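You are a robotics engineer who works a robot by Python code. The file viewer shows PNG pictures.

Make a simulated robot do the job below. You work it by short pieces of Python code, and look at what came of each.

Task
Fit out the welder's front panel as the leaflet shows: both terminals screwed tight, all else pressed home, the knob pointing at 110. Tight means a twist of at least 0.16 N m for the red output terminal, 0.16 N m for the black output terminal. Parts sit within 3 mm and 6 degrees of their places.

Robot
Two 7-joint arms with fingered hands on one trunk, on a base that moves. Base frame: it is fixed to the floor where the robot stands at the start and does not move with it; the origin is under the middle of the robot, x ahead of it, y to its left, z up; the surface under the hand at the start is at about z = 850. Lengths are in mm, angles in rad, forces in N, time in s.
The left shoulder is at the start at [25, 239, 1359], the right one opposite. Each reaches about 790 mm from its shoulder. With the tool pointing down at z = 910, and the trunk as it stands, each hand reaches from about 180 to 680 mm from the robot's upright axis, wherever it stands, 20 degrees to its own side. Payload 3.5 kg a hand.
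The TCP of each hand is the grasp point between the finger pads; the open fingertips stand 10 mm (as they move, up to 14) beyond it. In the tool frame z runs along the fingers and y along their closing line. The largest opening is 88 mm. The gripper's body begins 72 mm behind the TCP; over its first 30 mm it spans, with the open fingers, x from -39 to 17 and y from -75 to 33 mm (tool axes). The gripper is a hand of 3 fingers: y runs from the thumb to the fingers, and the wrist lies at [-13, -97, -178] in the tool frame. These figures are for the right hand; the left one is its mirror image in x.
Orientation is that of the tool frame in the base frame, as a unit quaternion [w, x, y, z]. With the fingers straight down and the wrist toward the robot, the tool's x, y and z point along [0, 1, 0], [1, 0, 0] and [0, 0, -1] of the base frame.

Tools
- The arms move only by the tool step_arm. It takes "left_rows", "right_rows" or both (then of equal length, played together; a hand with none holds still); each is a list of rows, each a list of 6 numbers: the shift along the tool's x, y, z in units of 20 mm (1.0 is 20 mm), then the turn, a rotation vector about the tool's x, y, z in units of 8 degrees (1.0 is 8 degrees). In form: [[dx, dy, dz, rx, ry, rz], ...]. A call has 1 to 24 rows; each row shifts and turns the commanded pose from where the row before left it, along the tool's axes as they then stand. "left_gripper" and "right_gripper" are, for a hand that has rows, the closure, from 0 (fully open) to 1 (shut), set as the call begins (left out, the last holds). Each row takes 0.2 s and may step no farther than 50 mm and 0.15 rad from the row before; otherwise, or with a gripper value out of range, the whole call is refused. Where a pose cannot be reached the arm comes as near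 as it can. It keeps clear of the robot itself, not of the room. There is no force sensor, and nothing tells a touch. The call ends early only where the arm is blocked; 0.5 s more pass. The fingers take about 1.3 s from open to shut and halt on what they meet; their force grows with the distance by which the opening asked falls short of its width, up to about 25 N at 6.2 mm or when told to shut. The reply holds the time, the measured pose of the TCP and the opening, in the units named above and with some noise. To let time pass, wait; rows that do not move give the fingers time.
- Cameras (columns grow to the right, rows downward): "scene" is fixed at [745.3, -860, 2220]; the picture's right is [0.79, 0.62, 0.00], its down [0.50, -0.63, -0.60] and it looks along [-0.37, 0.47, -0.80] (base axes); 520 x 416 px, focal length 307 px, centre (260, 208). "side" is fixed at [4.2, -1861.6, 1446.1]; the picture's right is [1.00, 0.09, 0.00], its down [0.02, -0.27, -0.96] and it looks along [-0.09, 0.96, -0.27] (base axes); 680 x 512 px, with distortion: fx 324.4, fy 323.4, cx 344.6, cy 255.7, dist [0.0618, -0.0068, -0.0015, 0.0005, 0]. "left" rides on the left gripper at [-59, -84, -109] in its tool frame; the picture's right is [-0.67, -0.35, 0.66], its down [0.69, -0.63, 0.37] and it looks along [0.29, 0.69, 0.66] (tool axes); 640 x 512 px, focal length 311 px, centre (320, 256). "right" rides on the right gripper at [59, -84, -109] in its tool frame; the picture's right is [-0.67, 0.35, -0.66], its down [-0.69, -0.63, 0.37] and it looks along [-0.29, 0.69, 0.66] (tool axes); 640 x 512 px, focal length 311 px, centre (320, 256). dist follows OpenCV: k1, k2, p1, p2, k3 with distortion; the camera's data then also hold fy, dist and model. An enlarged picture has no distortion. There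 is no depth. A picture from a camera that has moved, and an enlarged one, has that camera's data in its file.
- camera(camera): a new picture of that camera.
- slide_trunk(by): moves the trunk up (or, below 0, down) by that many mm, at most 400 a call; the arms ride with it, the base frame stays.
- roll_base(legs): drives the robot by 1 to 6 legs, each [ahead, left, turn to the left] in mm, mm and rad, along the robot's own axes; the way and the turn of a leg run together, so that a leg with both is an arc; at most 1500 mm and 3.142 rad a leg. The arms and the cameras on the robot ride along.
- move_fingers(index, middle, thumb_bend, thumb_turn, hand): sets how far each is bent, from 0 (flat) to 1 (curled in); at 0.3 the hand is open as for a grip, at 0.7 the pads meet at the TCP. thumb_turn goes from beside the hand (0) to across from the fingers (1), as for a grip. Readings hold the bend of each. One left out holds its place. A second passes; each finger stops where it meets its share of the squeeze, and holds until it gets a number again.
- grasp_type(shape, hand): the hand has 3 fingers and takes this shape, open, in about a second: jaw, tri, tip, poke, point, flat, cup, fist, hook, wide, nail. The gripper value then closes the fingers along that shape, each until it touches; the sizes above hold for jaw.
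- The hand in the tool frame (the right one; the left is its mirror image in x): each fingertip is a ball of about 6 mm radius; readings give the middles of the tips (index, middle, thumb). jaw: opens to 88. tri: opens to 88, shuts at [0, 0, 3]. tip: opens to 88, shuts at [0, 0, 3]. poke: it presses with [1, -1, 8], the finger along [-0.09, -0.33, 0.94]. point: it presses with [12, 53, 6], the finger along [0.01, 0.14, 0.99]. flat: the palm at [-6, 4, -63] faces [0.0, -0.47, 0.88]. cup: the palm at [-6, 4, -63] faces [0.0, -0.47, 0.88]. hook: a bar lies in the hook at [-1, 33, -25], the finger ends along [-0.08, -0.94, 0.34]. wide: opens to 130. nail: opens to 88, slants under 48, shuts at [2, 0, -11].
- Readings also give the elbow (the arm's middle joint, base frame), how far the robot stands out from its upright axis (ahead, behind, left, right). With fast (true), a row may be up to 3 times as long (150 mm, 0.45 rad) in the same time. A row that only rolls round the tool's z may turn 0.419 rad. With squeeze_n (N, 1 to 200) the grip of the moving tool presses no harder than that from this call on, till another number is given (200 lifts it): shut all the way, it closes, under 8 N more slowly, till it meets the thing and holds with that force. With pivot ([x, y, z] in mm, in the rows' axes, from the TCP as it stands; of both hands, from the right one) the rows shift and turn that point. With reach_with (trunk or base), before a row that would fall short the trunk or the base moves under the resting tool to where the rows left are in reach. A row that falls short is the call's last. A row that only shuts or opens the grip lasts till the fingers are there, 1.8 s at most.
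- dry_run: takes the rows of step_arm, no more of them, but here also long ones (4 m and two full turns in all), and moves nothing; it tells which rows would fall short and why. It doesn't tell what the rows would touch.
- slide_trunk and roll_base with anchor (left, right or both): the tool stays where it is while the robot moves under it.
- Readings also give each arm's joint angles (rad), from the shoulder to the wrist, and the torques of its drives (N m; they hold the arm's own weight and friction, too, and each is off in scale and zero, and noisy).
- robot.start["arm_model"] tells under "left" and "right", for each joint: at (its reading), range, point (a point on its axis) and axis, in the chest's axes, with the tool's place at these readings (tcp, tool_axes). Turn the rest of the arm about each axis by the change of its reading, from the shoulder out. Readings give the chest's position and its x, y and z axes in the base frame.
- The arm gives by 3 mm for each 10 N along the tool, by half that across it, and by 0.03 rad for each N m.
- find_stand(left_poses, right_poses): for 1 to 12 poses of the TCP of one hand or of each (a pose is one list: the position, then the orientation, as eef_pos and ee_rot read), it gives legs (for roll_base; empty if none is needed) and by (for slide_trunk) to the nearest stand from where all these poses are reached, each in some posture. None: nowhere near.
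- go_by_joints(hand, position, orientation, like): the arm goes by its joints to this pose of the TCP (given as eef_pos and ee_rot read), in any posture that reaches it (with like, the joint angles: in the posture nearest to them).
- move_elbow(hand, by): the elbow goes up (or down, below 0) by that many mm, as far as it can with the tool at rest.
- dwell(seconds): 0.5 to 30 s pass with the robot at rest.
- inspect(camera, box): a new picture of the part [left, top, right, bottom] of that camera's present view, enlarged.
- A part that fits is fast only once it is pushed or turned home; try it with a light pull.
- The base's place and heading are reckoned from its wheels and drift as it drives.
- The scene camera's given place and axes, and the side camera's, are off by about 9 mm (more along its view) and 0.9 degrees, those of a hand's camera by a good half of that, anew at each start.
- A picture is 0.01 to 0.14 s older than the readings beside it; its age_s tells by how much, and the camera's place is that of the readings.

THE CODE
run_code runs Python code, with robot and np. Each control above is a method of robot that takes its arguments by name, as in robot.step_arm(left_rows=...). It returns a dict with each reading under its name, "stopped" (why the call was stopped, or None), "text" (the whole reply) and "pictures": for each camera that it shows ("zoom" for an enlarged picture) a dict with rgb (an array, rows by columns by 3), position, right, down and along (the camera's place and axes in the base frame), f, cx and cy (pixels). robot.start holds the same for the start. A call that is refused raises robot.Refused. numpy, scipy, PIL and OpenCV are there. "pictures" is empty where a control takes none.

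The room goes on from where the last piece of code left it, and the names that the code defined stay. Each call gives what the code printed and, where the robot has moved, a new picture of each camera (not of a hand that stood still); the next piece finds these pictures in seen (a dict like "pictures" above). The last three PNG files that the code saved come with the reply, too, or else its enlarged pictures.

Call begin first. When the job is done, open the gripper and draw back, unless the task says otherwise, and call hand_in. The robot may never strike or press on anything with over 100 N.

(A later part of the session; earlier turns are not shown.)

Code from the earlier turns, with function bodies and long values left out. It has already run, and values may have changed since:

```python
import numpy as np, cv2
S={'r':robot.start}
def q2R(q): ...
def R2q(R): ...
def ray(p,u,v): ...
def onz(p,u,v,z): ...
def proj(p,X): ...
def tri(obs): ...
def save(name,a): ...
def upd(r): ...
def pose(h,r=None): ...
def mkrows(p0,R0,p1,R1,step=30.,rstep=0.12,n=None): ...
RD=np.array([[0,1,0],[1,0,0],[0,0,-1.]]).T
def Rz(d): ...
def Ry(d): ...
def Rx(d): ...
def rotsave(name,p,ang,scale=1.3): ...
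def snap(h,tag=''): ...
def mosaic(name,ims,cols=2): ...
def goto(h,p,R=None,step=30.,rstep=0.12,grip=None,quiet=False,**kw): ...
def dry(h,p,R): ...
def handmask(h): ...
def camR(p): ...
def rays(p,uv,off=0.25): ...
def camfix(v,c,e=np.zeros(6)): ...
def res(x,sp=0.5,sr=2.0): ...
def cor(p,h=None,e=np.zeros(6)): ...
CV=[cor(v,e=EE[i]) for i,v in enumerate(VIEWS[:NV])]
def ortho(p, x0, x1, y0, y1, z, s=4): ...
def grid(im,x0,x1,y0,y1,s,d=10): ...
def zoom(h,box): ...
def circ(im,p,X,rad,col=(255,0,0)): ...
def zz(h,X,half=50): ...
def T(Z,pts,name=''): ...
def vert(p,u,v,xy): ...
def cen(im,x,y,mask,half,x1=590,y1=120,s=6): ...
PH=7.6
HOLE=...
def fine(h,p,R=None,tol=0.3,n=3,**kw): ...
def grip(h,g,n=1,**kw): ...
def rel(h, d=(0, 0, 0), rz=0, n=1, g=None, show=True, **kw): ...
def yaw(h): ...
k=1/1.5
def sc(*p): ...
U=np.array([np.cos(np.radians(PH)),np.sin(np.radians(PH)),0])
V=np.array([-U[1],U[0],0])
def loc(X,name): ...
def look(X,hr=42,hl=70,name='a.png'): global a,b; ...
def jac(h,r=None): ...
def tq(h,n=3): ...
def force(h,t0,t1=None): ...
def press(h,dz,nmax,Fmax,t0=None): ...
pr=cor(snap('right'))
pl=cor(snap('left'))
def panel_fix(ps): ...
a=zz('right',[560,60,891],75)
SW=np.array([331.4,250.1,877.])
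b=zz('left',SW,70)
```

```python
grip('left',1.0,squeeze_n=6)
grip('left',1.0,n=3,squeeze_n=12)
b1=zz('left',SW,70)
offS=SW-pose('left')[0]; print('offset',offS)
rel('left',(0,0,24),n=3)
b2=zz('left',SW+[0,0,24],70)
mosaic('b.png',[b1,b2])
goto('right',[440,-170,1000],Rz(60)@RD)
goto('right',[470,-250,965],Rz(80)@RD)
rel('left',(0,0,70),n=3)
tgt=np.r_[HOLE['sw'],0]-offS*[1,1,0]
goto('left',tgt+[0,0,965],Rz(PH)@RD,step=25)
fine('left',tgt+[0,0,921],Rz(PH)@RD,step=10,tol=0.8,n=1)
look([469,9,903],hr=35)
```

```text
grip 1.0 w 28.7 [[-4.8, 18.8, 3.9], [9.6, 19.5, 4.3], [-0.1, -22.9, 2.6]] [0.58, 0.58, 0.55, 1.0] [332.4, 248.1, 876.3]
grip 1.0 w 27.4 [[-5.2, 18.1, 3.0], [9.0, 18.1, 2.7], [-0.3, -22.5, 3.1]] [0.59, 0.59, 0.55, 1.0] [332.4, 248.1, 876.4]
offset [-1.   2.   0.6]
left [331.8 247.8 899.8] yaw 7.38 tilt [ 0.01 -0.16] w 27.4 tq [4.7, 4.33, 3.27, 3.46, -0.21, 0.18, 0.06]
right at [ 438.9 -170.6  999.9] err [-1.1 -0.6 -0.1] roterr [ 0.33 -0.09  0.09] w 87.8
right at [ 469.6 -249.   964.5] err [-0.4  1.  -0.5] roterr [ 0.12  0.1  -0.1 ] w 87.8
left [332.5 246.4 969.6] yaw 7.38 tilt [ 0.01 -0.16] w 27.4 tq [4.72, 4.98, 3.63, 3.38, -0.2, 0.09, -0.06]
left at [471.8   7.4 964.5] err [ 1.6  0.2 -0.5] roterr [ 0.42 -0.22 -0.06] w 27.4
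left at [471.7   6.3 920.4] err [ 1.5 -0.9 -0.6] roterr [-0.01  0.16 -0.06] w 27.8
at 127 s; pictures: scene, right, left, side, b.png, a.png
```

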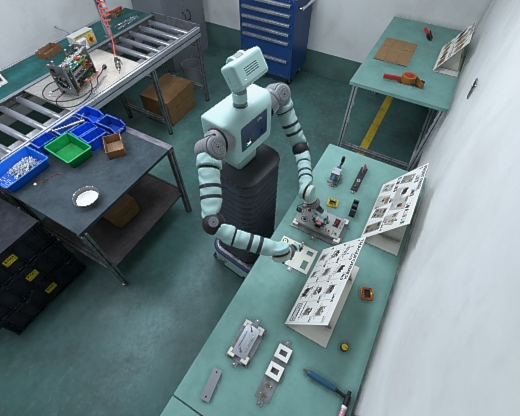

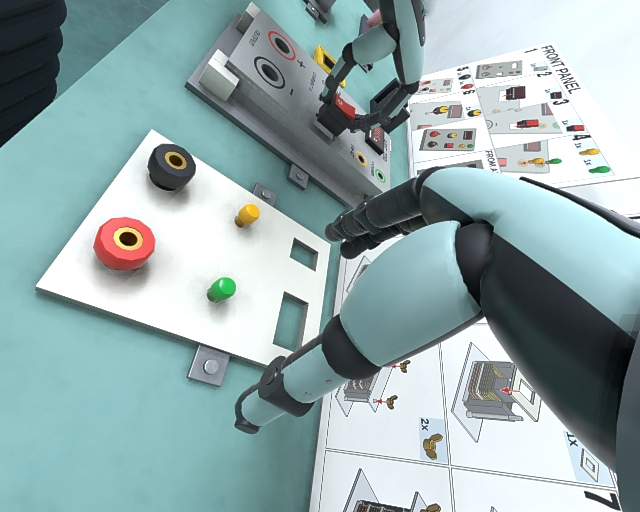

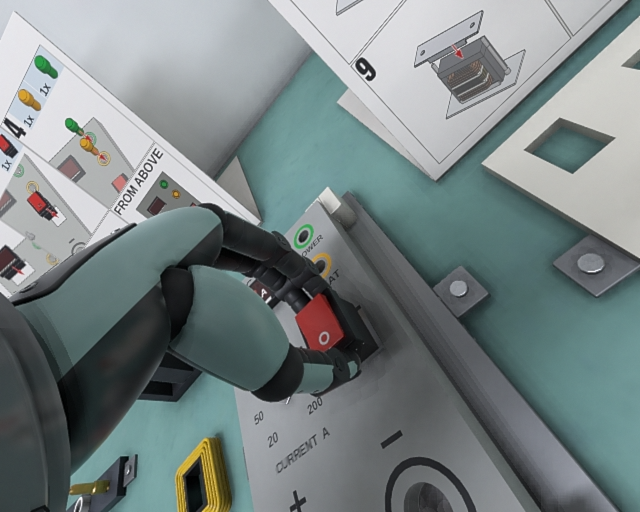

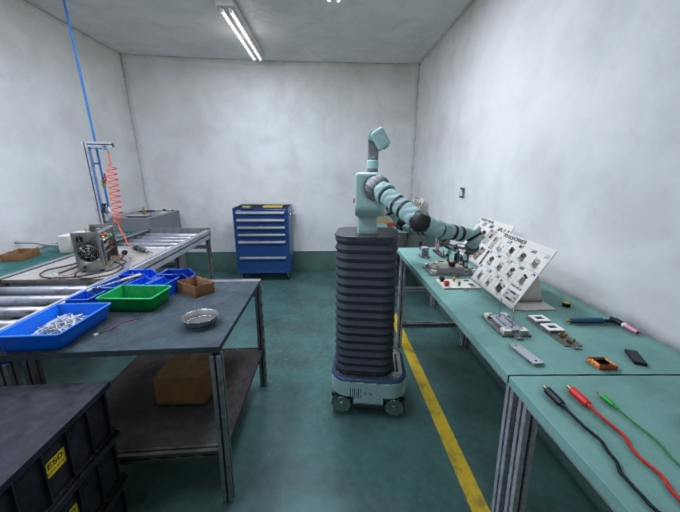

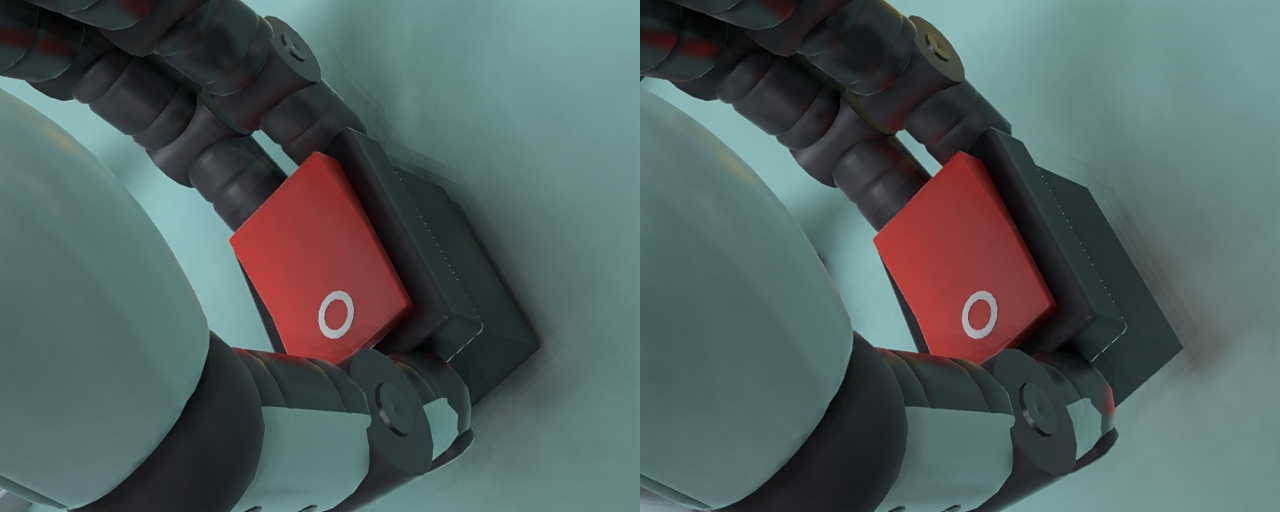

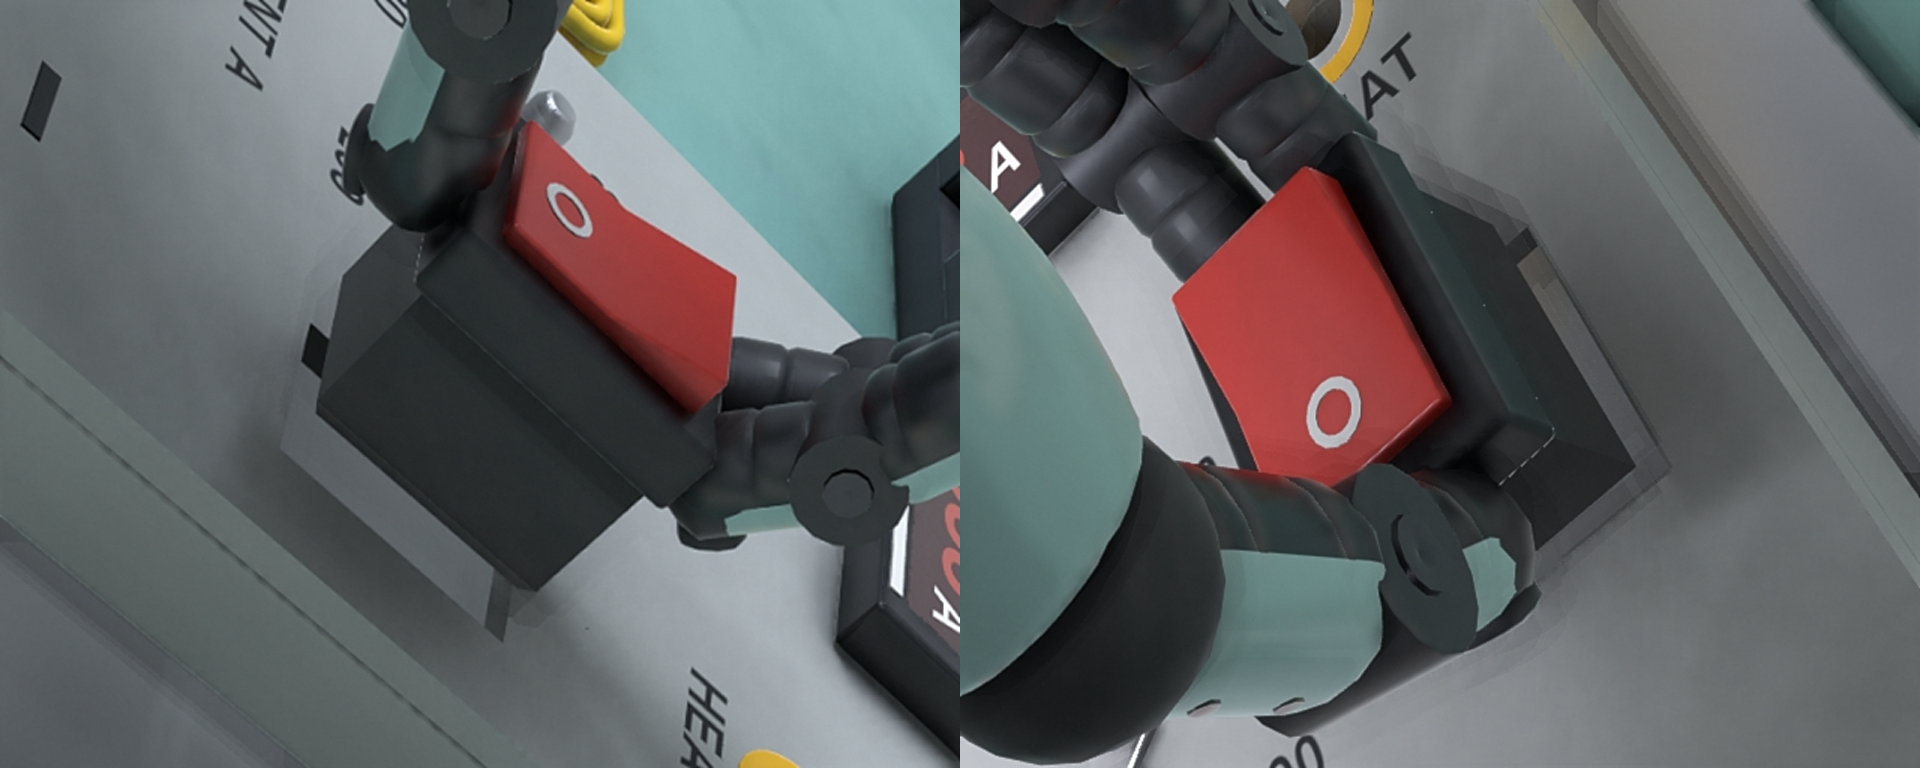

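```python
for n,pa,pb in [('body nr',(317,411),(676,465)),('body fr',(533,591),(537,224)),('hole nr',(280,450),(712,466)),('hole fr',(503,641),(567,226)),('fl nr',(417,283),(595,431)),('fl fr',(662,507),(440,156))]:
    X=T([a,b],sc(pa,pb)); print(n,loc(X,'sw'))
print(loc(onz(a,343*k,275*k,897),'sw'),loc(onz(a,317*k,411*k,897),'sw'),loc(onz(a,314*k,323*k,891),'sw'),loc(onz(a,280*k,450*k,891),'sw'))
```

```text
[456.62  -2.68 894.6 ] [0.23 0.23]
body nr [-14.04 -10.11   3.6 ]
 [485.43   0.83 895.81] [0.04 0.04]
body fr [ 14.98 -10.44   4.81]
 [456.77  -3.73 889.4 ] [0. 0.]
hole nr [-14.03 -11.17  -1.6 ]
 [487.23   0.74 889.44] [0.03 0.03]
hole fr [ 16.75 -10.77  -1.56]
 [454.49  -5.5  912.94] [0.11 0.11]
fl nr [-16.52 -12.62  21.94]
 [487.33  -0.29 912.66] [0.24 0.24]
fl fr [ 16.72 -11.81  21.66]
[-15.73   9.47   6.  ] [-15.08 -14.21   6.  ] [-14.5    9.35   0.  ] [-14.88 -13.93   0.  ]
at 127 s; pictures: none, as the robot has not moved
```

```python
def descend(h,xy,zs,t0,Fmax=5,gain=0.6):
    # step down, nudging the measured xy toward the aim
    for z in zs:
        p=pose(h)[0]; e=np.clip(np.array(xy[:2])-p[:2],-1.5,1.5)*gain
        r=rel(h,[e[0],e[1],z],show=False); F=force(h,t0)
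        print('pos',pose(h)[0],'F',F,'w',r[h+'_width'])
        if r.get('stopped') or F[2]>Fmax: return False
    return True
aim=pose('left')[0]+0.9*U
t0=tq('left',3)
descend('left',aim,[-2,-2,-2,-2,-2],t0)
look([469,9,900],hr=35)
```

```text
pos [471.8   7.3 919. ] F [ 0.23  0.19 -0.79] w 27.8
pos [472.6   7.3 916.1] F [ 0.48 -0.11 -0.82] w 27.6
pos [471.7   5.8 913.3] F [ 0.24 -0.11  0.35] w 27.3
pos [472.8   5.5 913.8] F [-0.02 -0.72  1.92] w 26.9
pos [472.4   8.3 910.1] F [ 0.42 -0.01 -1.03] w 26.4
at 131 s; pictures: scene, left, side, a.png
```

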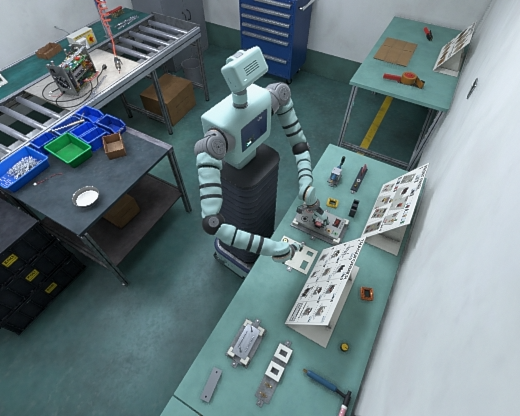

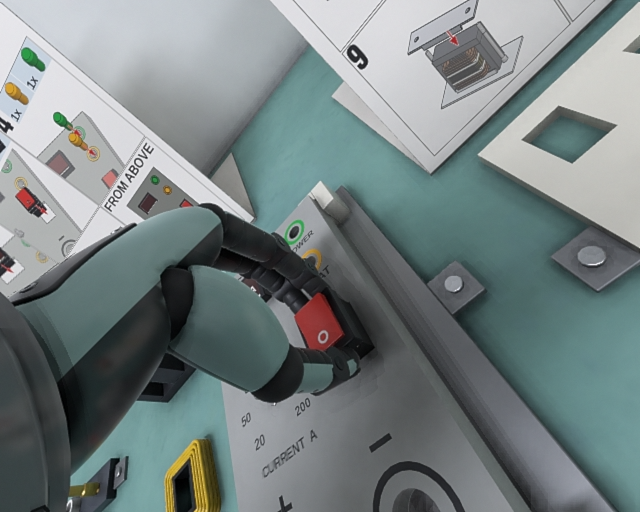

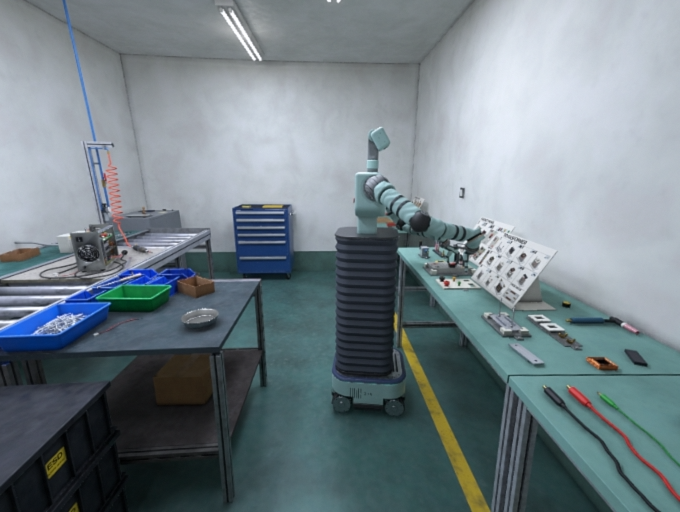

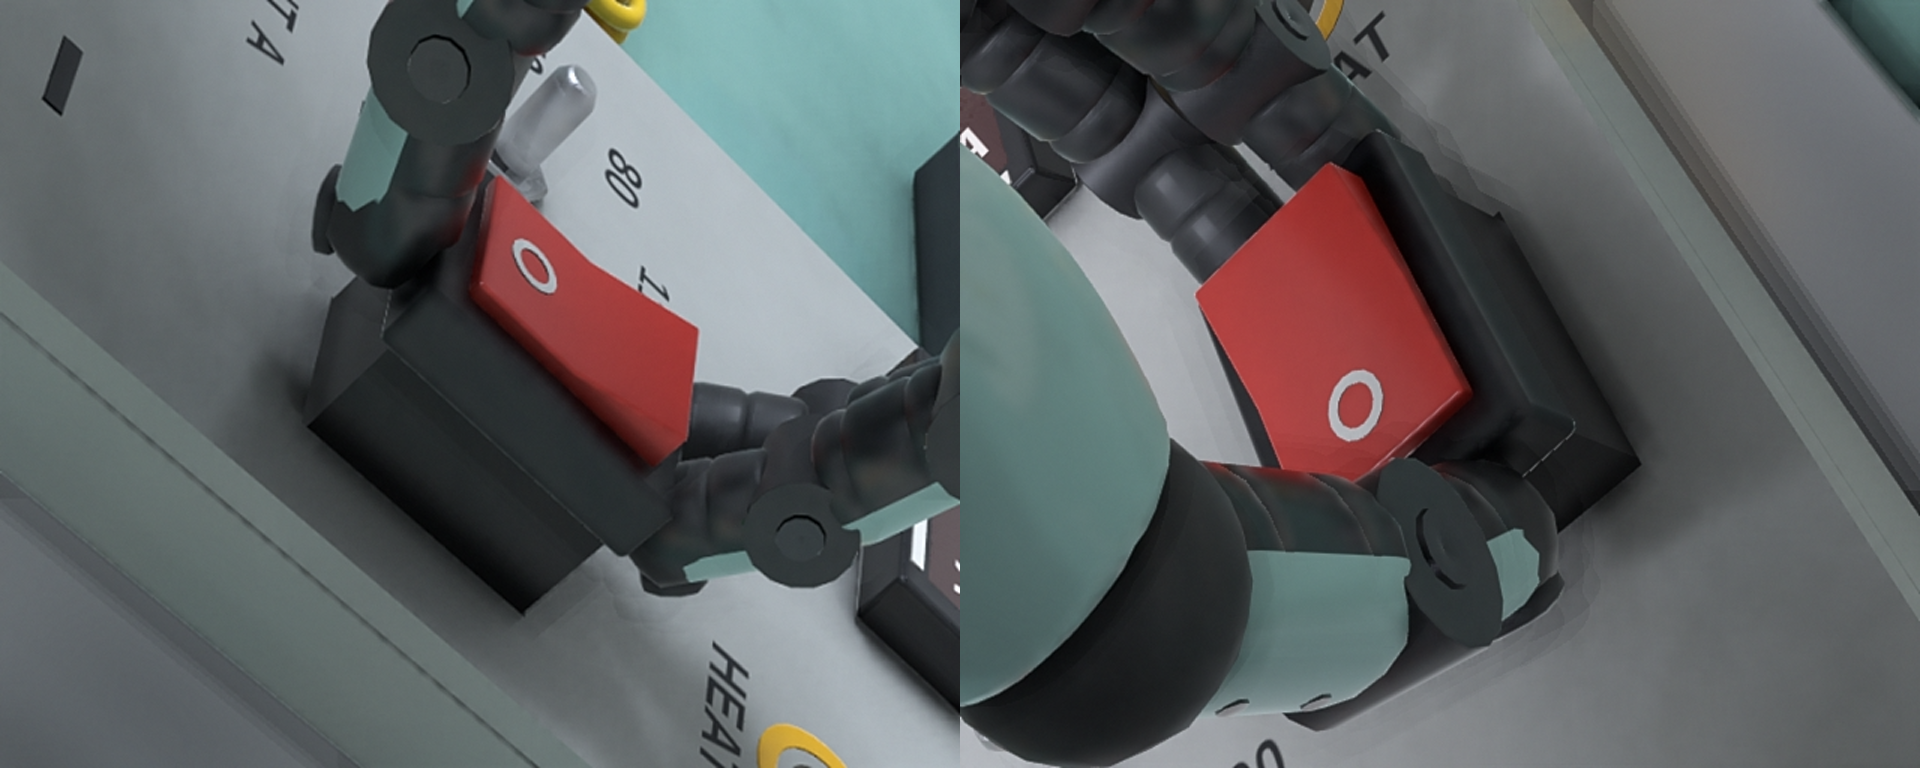

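```python
descend('left',aim,[-3,-3],t0)
grip('left',0.45,squeeze_n=200)
rel('left',[0,0,45],n=3)
r=upd(robot.grasp_type(shape='poke',hand='left')); print(r['left_fingertips'],r['left_width'],r['left_bend'])
look([469,9,915],hr=60,hl=90)
```

```text
pos [473.3   7.8 906.5] F [0.59 0.84 0.03] w 26.4
pos [472.2   5.3 904.4] F [0.62 1.16 1.27] w 26.4
grip 0.45 w 48.6 [[-4.7, 31.2, 4.0], [9.1, 30.5, 4.3], [0.2, -31.0, 2.1]] [0.47, 0.48, 0.49, 1.0] [472.0, 5.0, 904.3]
left [471.6   5.3 948.5] yaw 7.54 tilt [-0.16 -0.01] w 48.7 tq [10.79, -2.29, 2.63, 3.54, -0.3, 0.14, 0.04]
[[-1.3, 6.9, 3.7], [8.2, -3.7, -35.0], [-9.7, 1.8, -32.0]] 0.1 [0.64, 0.89, 1.0, 0.93]
at 136 s; pictures: scene, left, side, a.png
```

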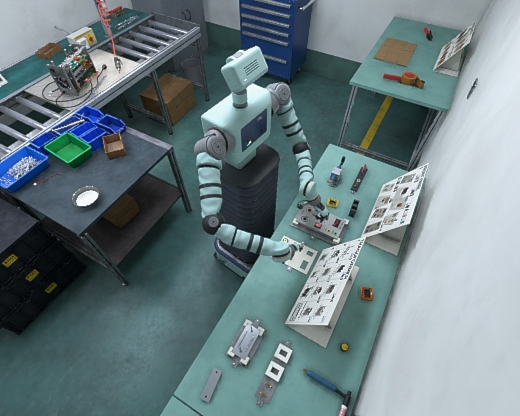

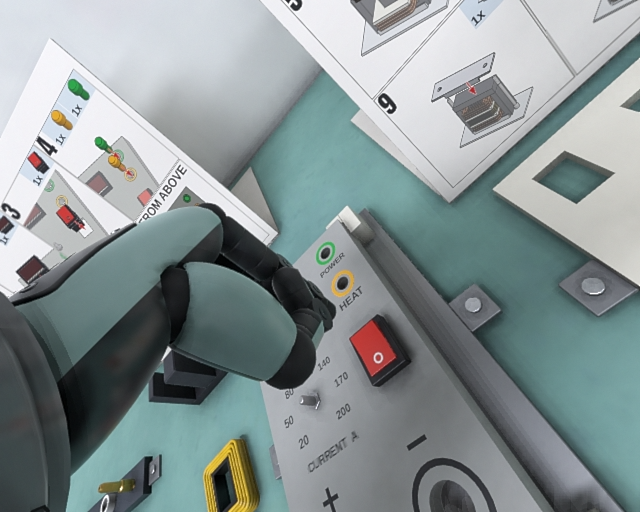

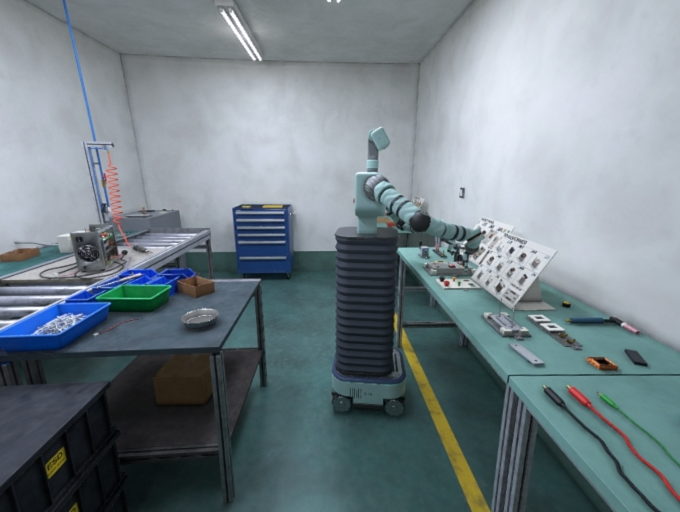

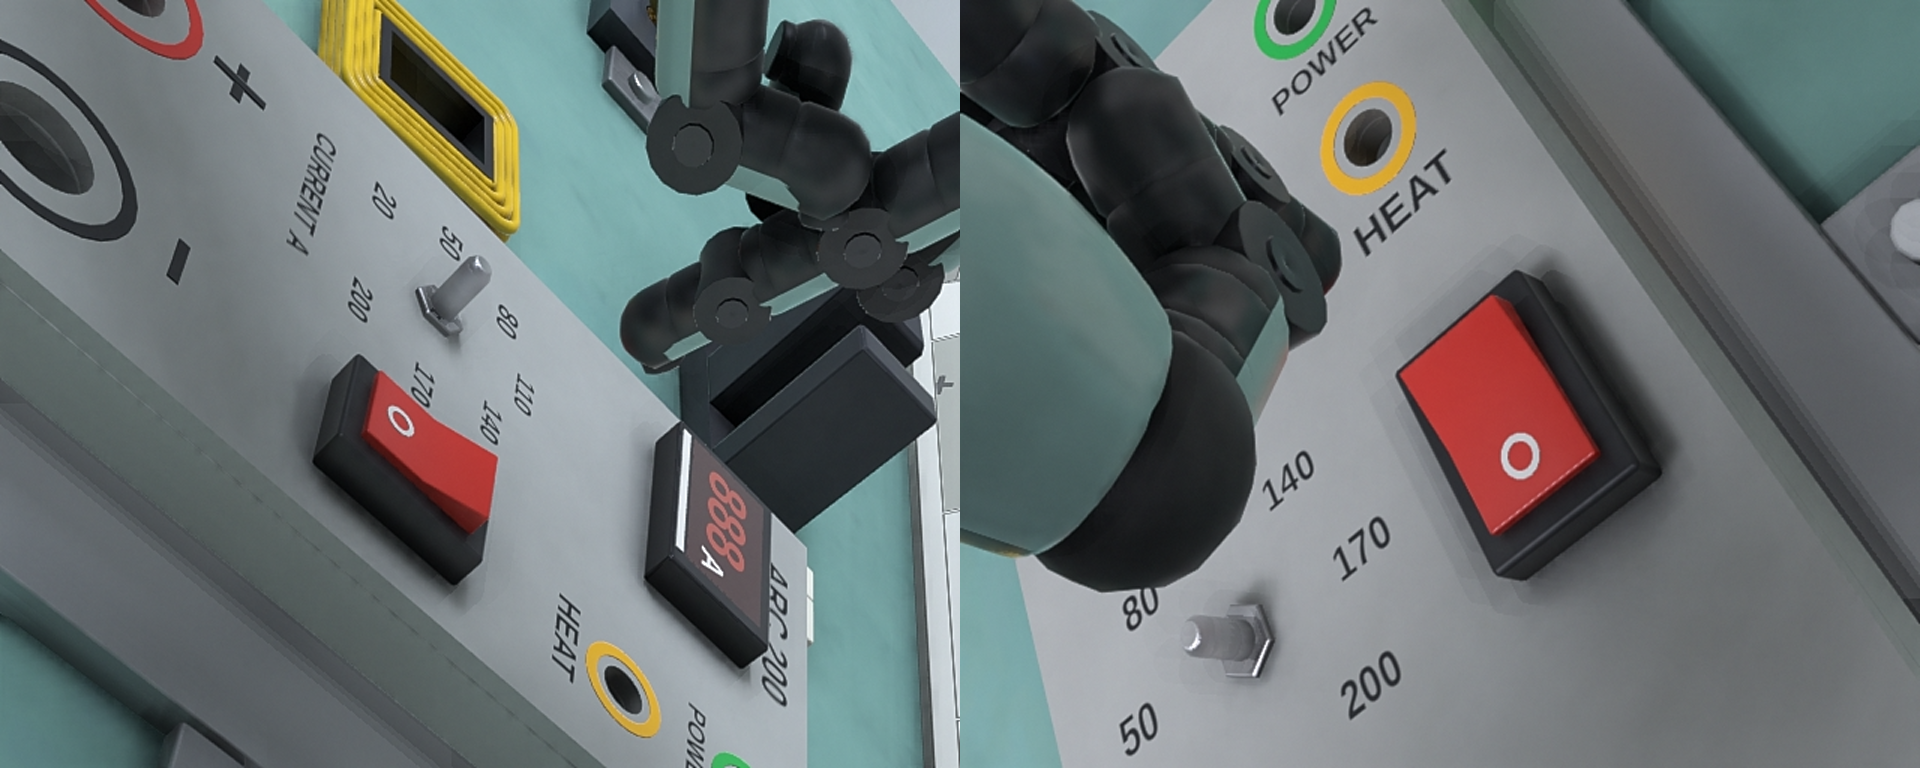

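```python
print('shaft top',T([a,b],sc((479,265),(236,633))))
r=upd(robot.dwell(seconds=0.7)); tip=np.array(r['left_fingertips'][0]); print(tip)
R=Rz(PH)@RD
P=np.r_[HOLE['sw'],0]-5*U+[0.3,-0.3,914]-R@tip
fine('left',P,R,step=10,tol=1,n=1)
t0=press('left',2,14,22)
look([469,9,903],hr=35)
```

```text
[463.42  70.02 902.06] [0.37 0.37]
shaft top [463.42  70.02 902.06]
[-2.   1.1  3.3]
left at [463.1  10.2 918.1] err [-0.09  0.12  0.8 ] roterr [-0.01  0.16 -0.06] w 0.1
cmd 916.3 pos [463.   11.2 916.1] F [ 0.09 -0.11 -0.19] tips [  1.1   3.3  -2.7 -39.3  -3.  -33.2]
cmd 914.3 pos [462.3  10.6 914. ] F [-0.31  0.02  0.54] tips [  1.1   3.3  -2.7 -39.3  -3.  -33.2]
cmd 912.3 pos [463.3  10.5 912.3] F [-0.35 -0.18  0.69] tips [  1.1   3.3  -2.7 -39.3  -3.  -33.2]
cmd 910.3 pos [463.7  10.  910.3] F [ 1.54 -0.95 -0.7 ] tips [  1.1   3.3  -2.7 -39.3  -3.  -33.2]
cmd 908.3 pos [464.    9.9 910.1] F [0.67 1.77 4.27] tips [  0.1   3.1  -2.7 -39.3  -3.  -33.2]
cmd 906.3 pos [463.9  10.7 909.8] F [-0.44  4.07  8.97] tips [ -0.1   2.   -2.7 -39.3  -3.  -33.2]
cmd 904.3 pos [464.1  10.7 909.6] F [ 0.74  4.15 12.37] tips [ -0.1   2.   -2.7 -39.3  -3.  -33.2]
cmd 902.3 pos [464.4  10.9 909.5] F [ 1.63  3.48 16.52] tips [ -0.8   1.5  -2.7 -39.3  -3.  -33.2]
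cmd 900.3 pos [464.4  11.  910.1] F [ 2.08  3.34 20.42] tips [ -0.8   1.5  -2.7 -39.3  -3.  -33.2]
cmd 898.3 pos [464.3  11.  909.6] F [ 2.83  4.49 22.59] tips [ -2.1   1.9  -2.7 -39.3  -3.  -33.2]
at 144 s; pictures: scene, left, side, a.png
```

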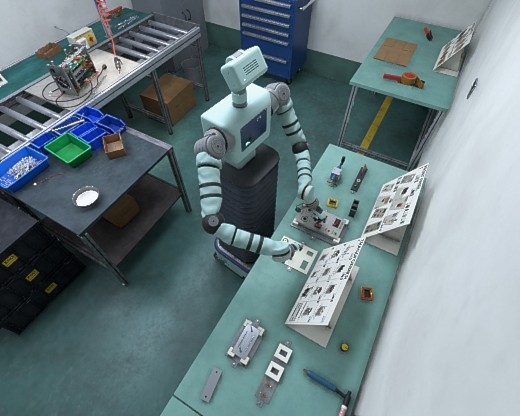

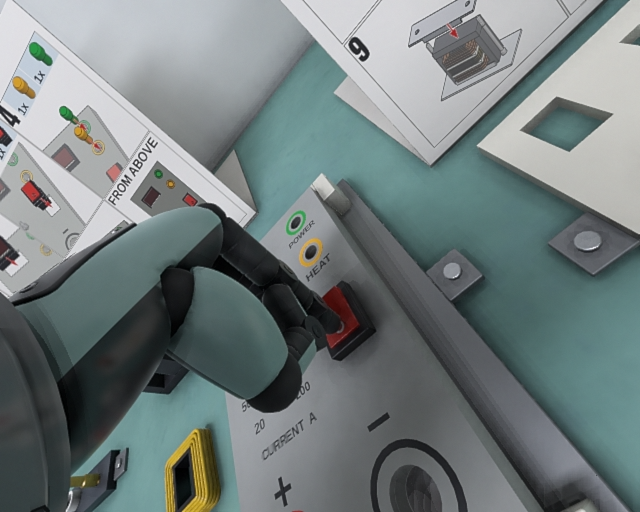

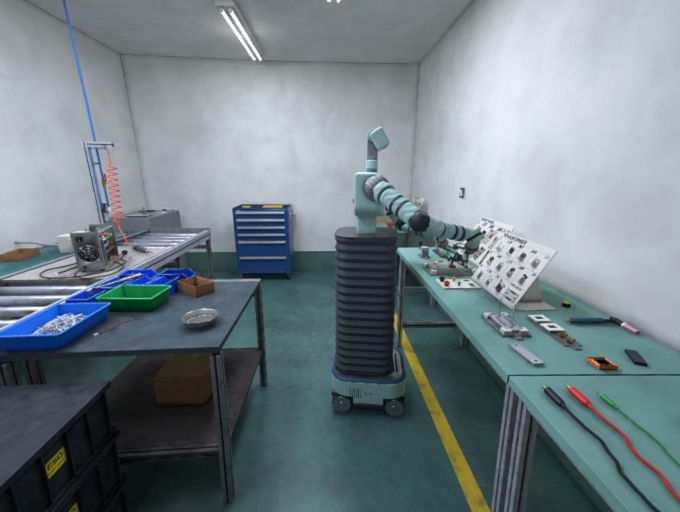

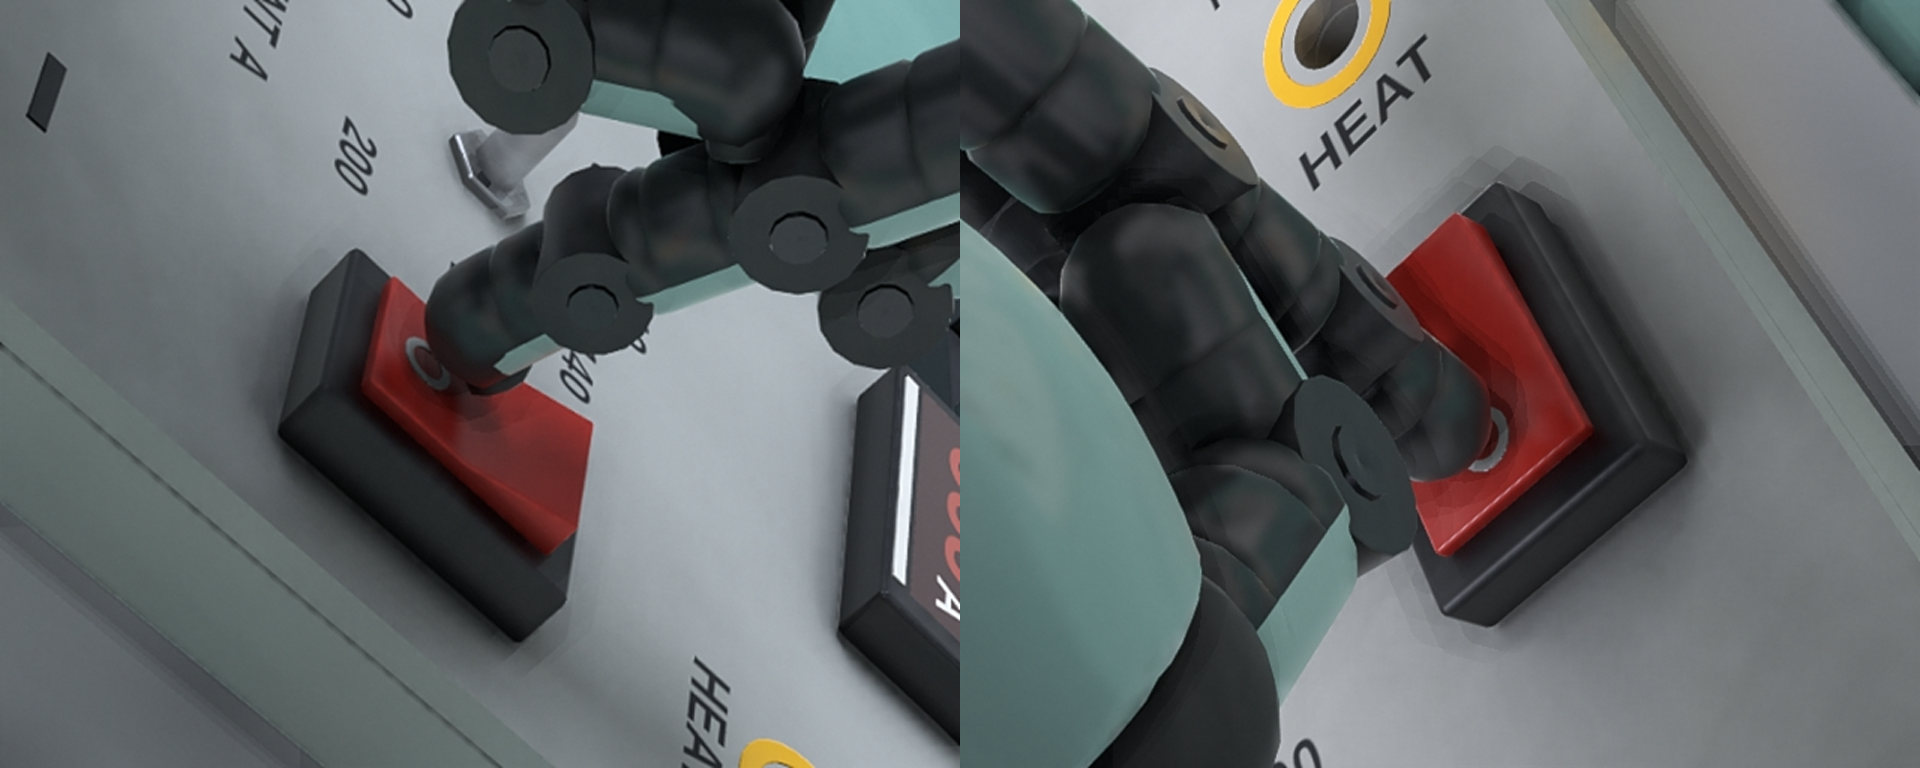

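```python
press('left',2,3,27,t0)
rel('left',[0,0,55],n=4)
upd(robot.grasp_type(shape='jaw',hand='left')); grip('left',0.45)
P=np.r_[HOLE['sw'],0]-1.5*V+0.5*U
goto('left',P+[0,0,915],Rz(PH)@RD,step=10)
goto('left',P+[0,0,901.5],Rz(PH)@RD,step=5)
grip('left',1.0,squeeze_n=1.5); r=upd(robot.dwell(seconds=1.5)); print(r['left_width'],r['left_fingertips'])
a1=zz('right',[469,9,900],35); t0=tq('left',2)
for i in range(2):
    rel('left',[0,0,2]); print(force('left',t0))
a2=zz('right',[469,9,900],35)
mosaic('a.png',[cv2.resize(x['rgb'],None,fx=1.5,fy=1.5,interpolation=cv2.INTER_CUBIC) for x in (a1,a2)])
```

```text
cmd 907.6 pos [463.9  10.9 909.8] F [ 1.44  4.98 26.57] tips [ -1.    2.   -2.7 -39.3  -3.  -33.2]
cmd 905.6 pos [464.9  11.1 910. ] F [ 7.28  4.33 29.32] tips [ -1.    2.   -2.7 -39.3  -3.  -33.2]
left [464.6  10.  949.7] yaw 7.54 tilt [-0.06 -0.25] w 0.1 tq [10.95, -1.87, 2.88, 3.49, -0.19, -0.04, -0.03]
grip 0.45 w 47.8 [[-5.1, 29.5, 4.4], [8.7, 29.9, 2.8], [-0.7, -30.3, 3.8]] [0.48, 0.48, 0.49, 1.0] [464.5, 10.2, 949.6]
left at [470.1   8.2 914.2] err [ 0.21  0.42 -0.8 ] roterr [ 0.42 -0.22 -0.06] w 48.0
left at [469.4   7.8 901.8] err [-0.49  0.02  0.3 ] roterr [-0.01  0.16 -0.22] w 48.0
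grip 1.0 w 31.5 [[-4.8, 20.6, 2.7], [8.3, 21.6, 4.5], [-0.4, -21.8, 2.4]] [0.56, 0.55, 0.55, 1.0] [469.8, 7.9, 901.8]
30.8 [[-4.8, 20.6, 2.7], [8.3, 21.6, 4.5], [-0.2, -23.4, 1.9]]
left [469.3   6.8 903.1] yaw 7.38 tilt [-0.17  0.15] w 30.8 tq [9.86, -1.82, 2.83, 4.07, 0.02, -0.1, -0.03]
[ 1.15 -0.86 -1.03]
left [470.    7.6 906.7] yaw 7.38 tilt [-0.16 -0.01] w 29.8 tq [10.5, -2.48, 2.59, 3.35, -0.06, 0.1, 0.0]
[-1.27  0.22  1.22]
at 156 s; pictures: scene, left, side, a.png
```

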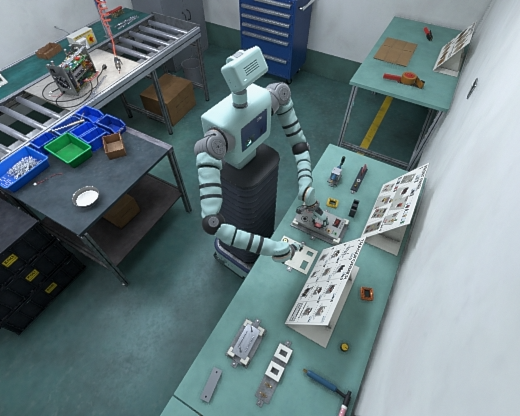

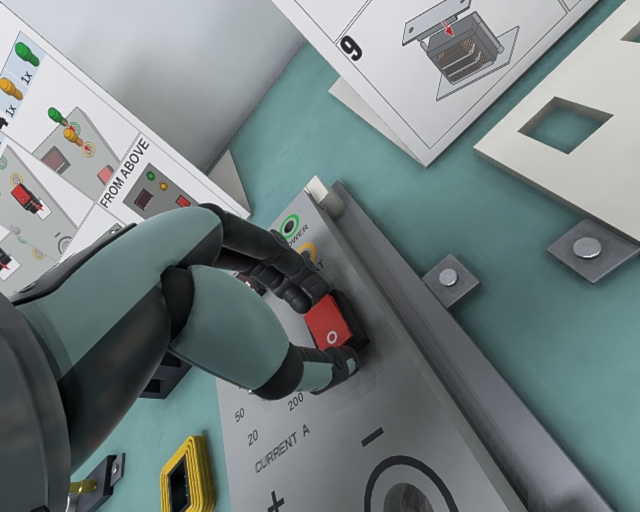

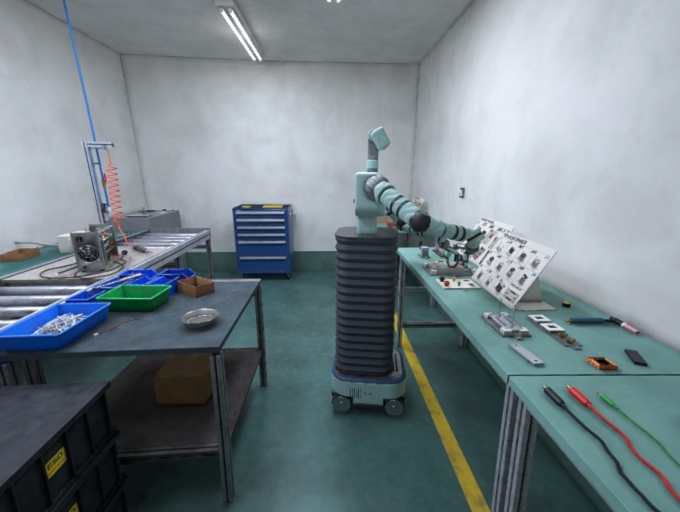

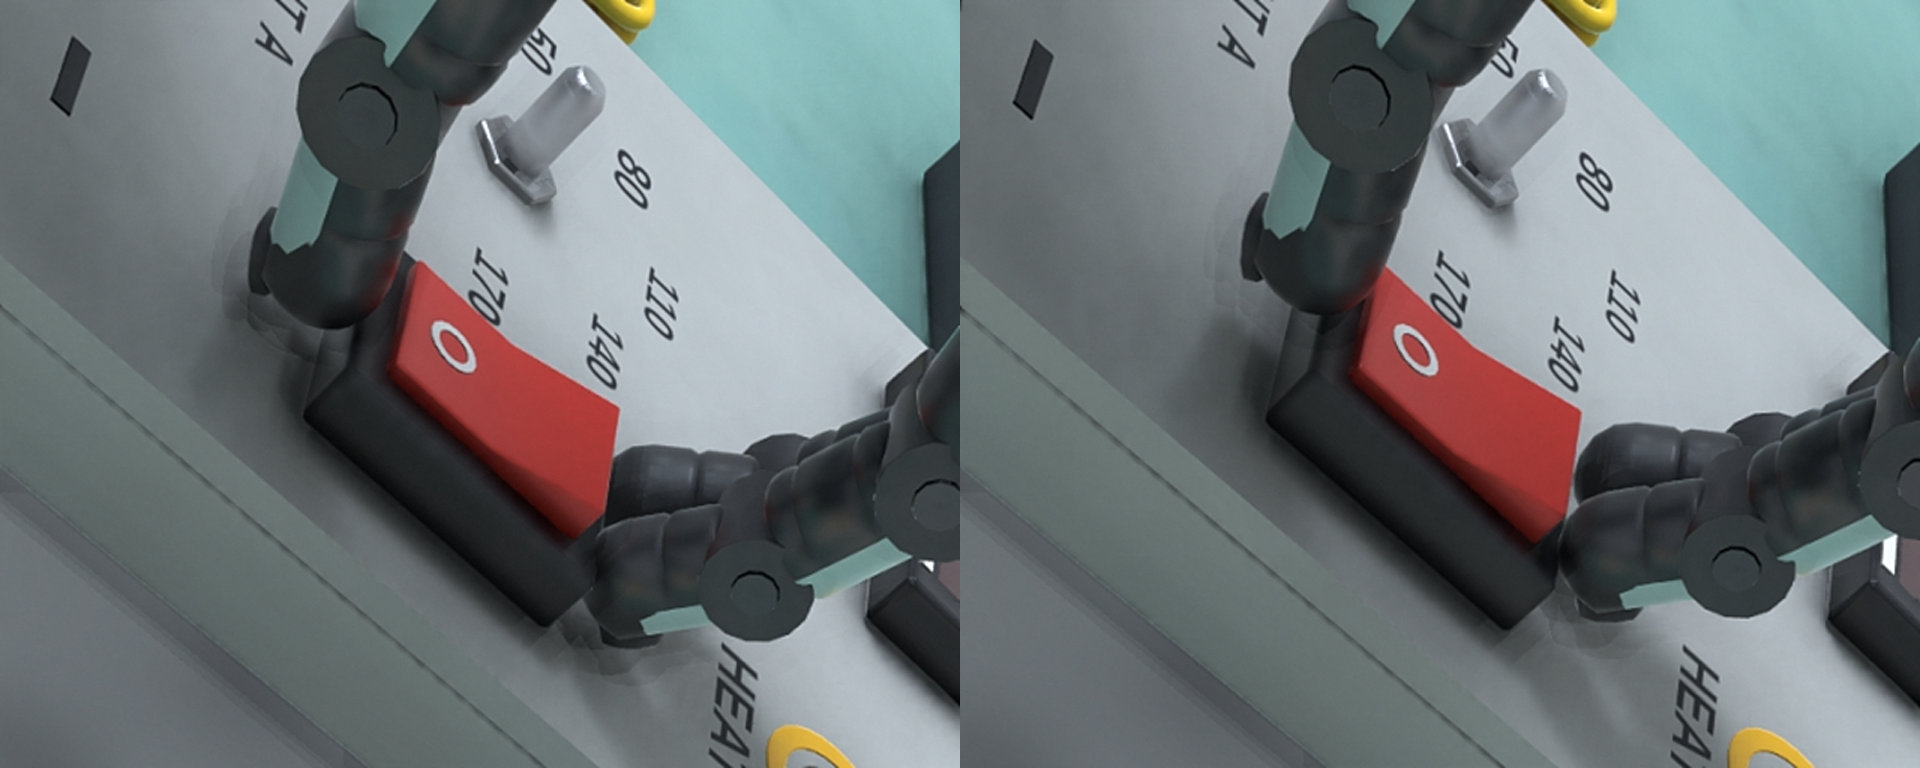

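```python
grip('left',0.4,squeeze_n=200)
rel('left',[0,0,80],n=4)
goto('left',[450,230,1000],Rz(-30)@RD)
print(T([CV[8],CV[3],CV[4]],[(161,282),(482,117),(390,169)],'yel'),T([CV[8],CV[3],CV[4]],[(224,320),(490,73),(378,139)],'grn'))
print(T([CV[8],CV[3],CV[4]],[(194,384),(551,44),(415,103)],'red'),T([CV[8],CV[3],CV[4]],[(116,344),(547,93),(432,134)],'blk'))
Ys=[];Gs=[];Rs=[];Bs=[]
def four():
    Ys.append(zz('right',[445,-157,872],35));Gs.append(zz('right',[453,-221,872],35));Rs.append(zz('right',[390,-229,872],48));Bs.append(zz('right',[381,-165,872],48))
four()
goto('right',[400,-230,985],Rz(5)@RD); four()
mosaic('a.png',[Ys[0],Gs[0],Rs[0],Bs[0]]); mosaic('b.png',[Ys[1],Gs[1],Rs[1],Bs[1]])
```

```text
grip 0.4 w 51.5 [[-4.8, 31.5, 3.2], [9.0, 32.4, 2.8], [0.7, -32.9, 2.6]] [0.46, 0.47, 0.47, 1.0] [470.0, 7.5, 906.4]
left [469.4   7.1 985.6] yaw 7.38 tilt [-0.16 -0.01] w 51.7 tq [11.26, -2.4, 2.54, 3.49, -0.23, 0.04, 0.08]
left at [449.3 229.3 999.8] err [-0.7 -0.7 -0.2] roterr [-0.2  -0.11  0.41] w 51.7
yel [ 444.31 -149.93  873.89] [0.08 0.51 0.49]
grn [ 452.5  -217.86  875.78] [0.67 0.2  0.62]
[ 444.31 -149.93  873.89] [ 452.5  -217.86  875.78]
red [ 387.15 -226.52  885.07] [1.64 0.87 1.9 ]
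blk [ 379.03 -158.93  881.53] [2.07 0.88 1.19]
[ 387.15 -226.52  885.07] [ 379.03 -158.93  881.53]
right at [ 399.6 -230.9  985.2] err [-0.4 -0.9  0.2] roterr [-0.01  0.16 -0.06] w 87.8
at 164 s; pictures: scene, right, left, side, a.png, b.png
```

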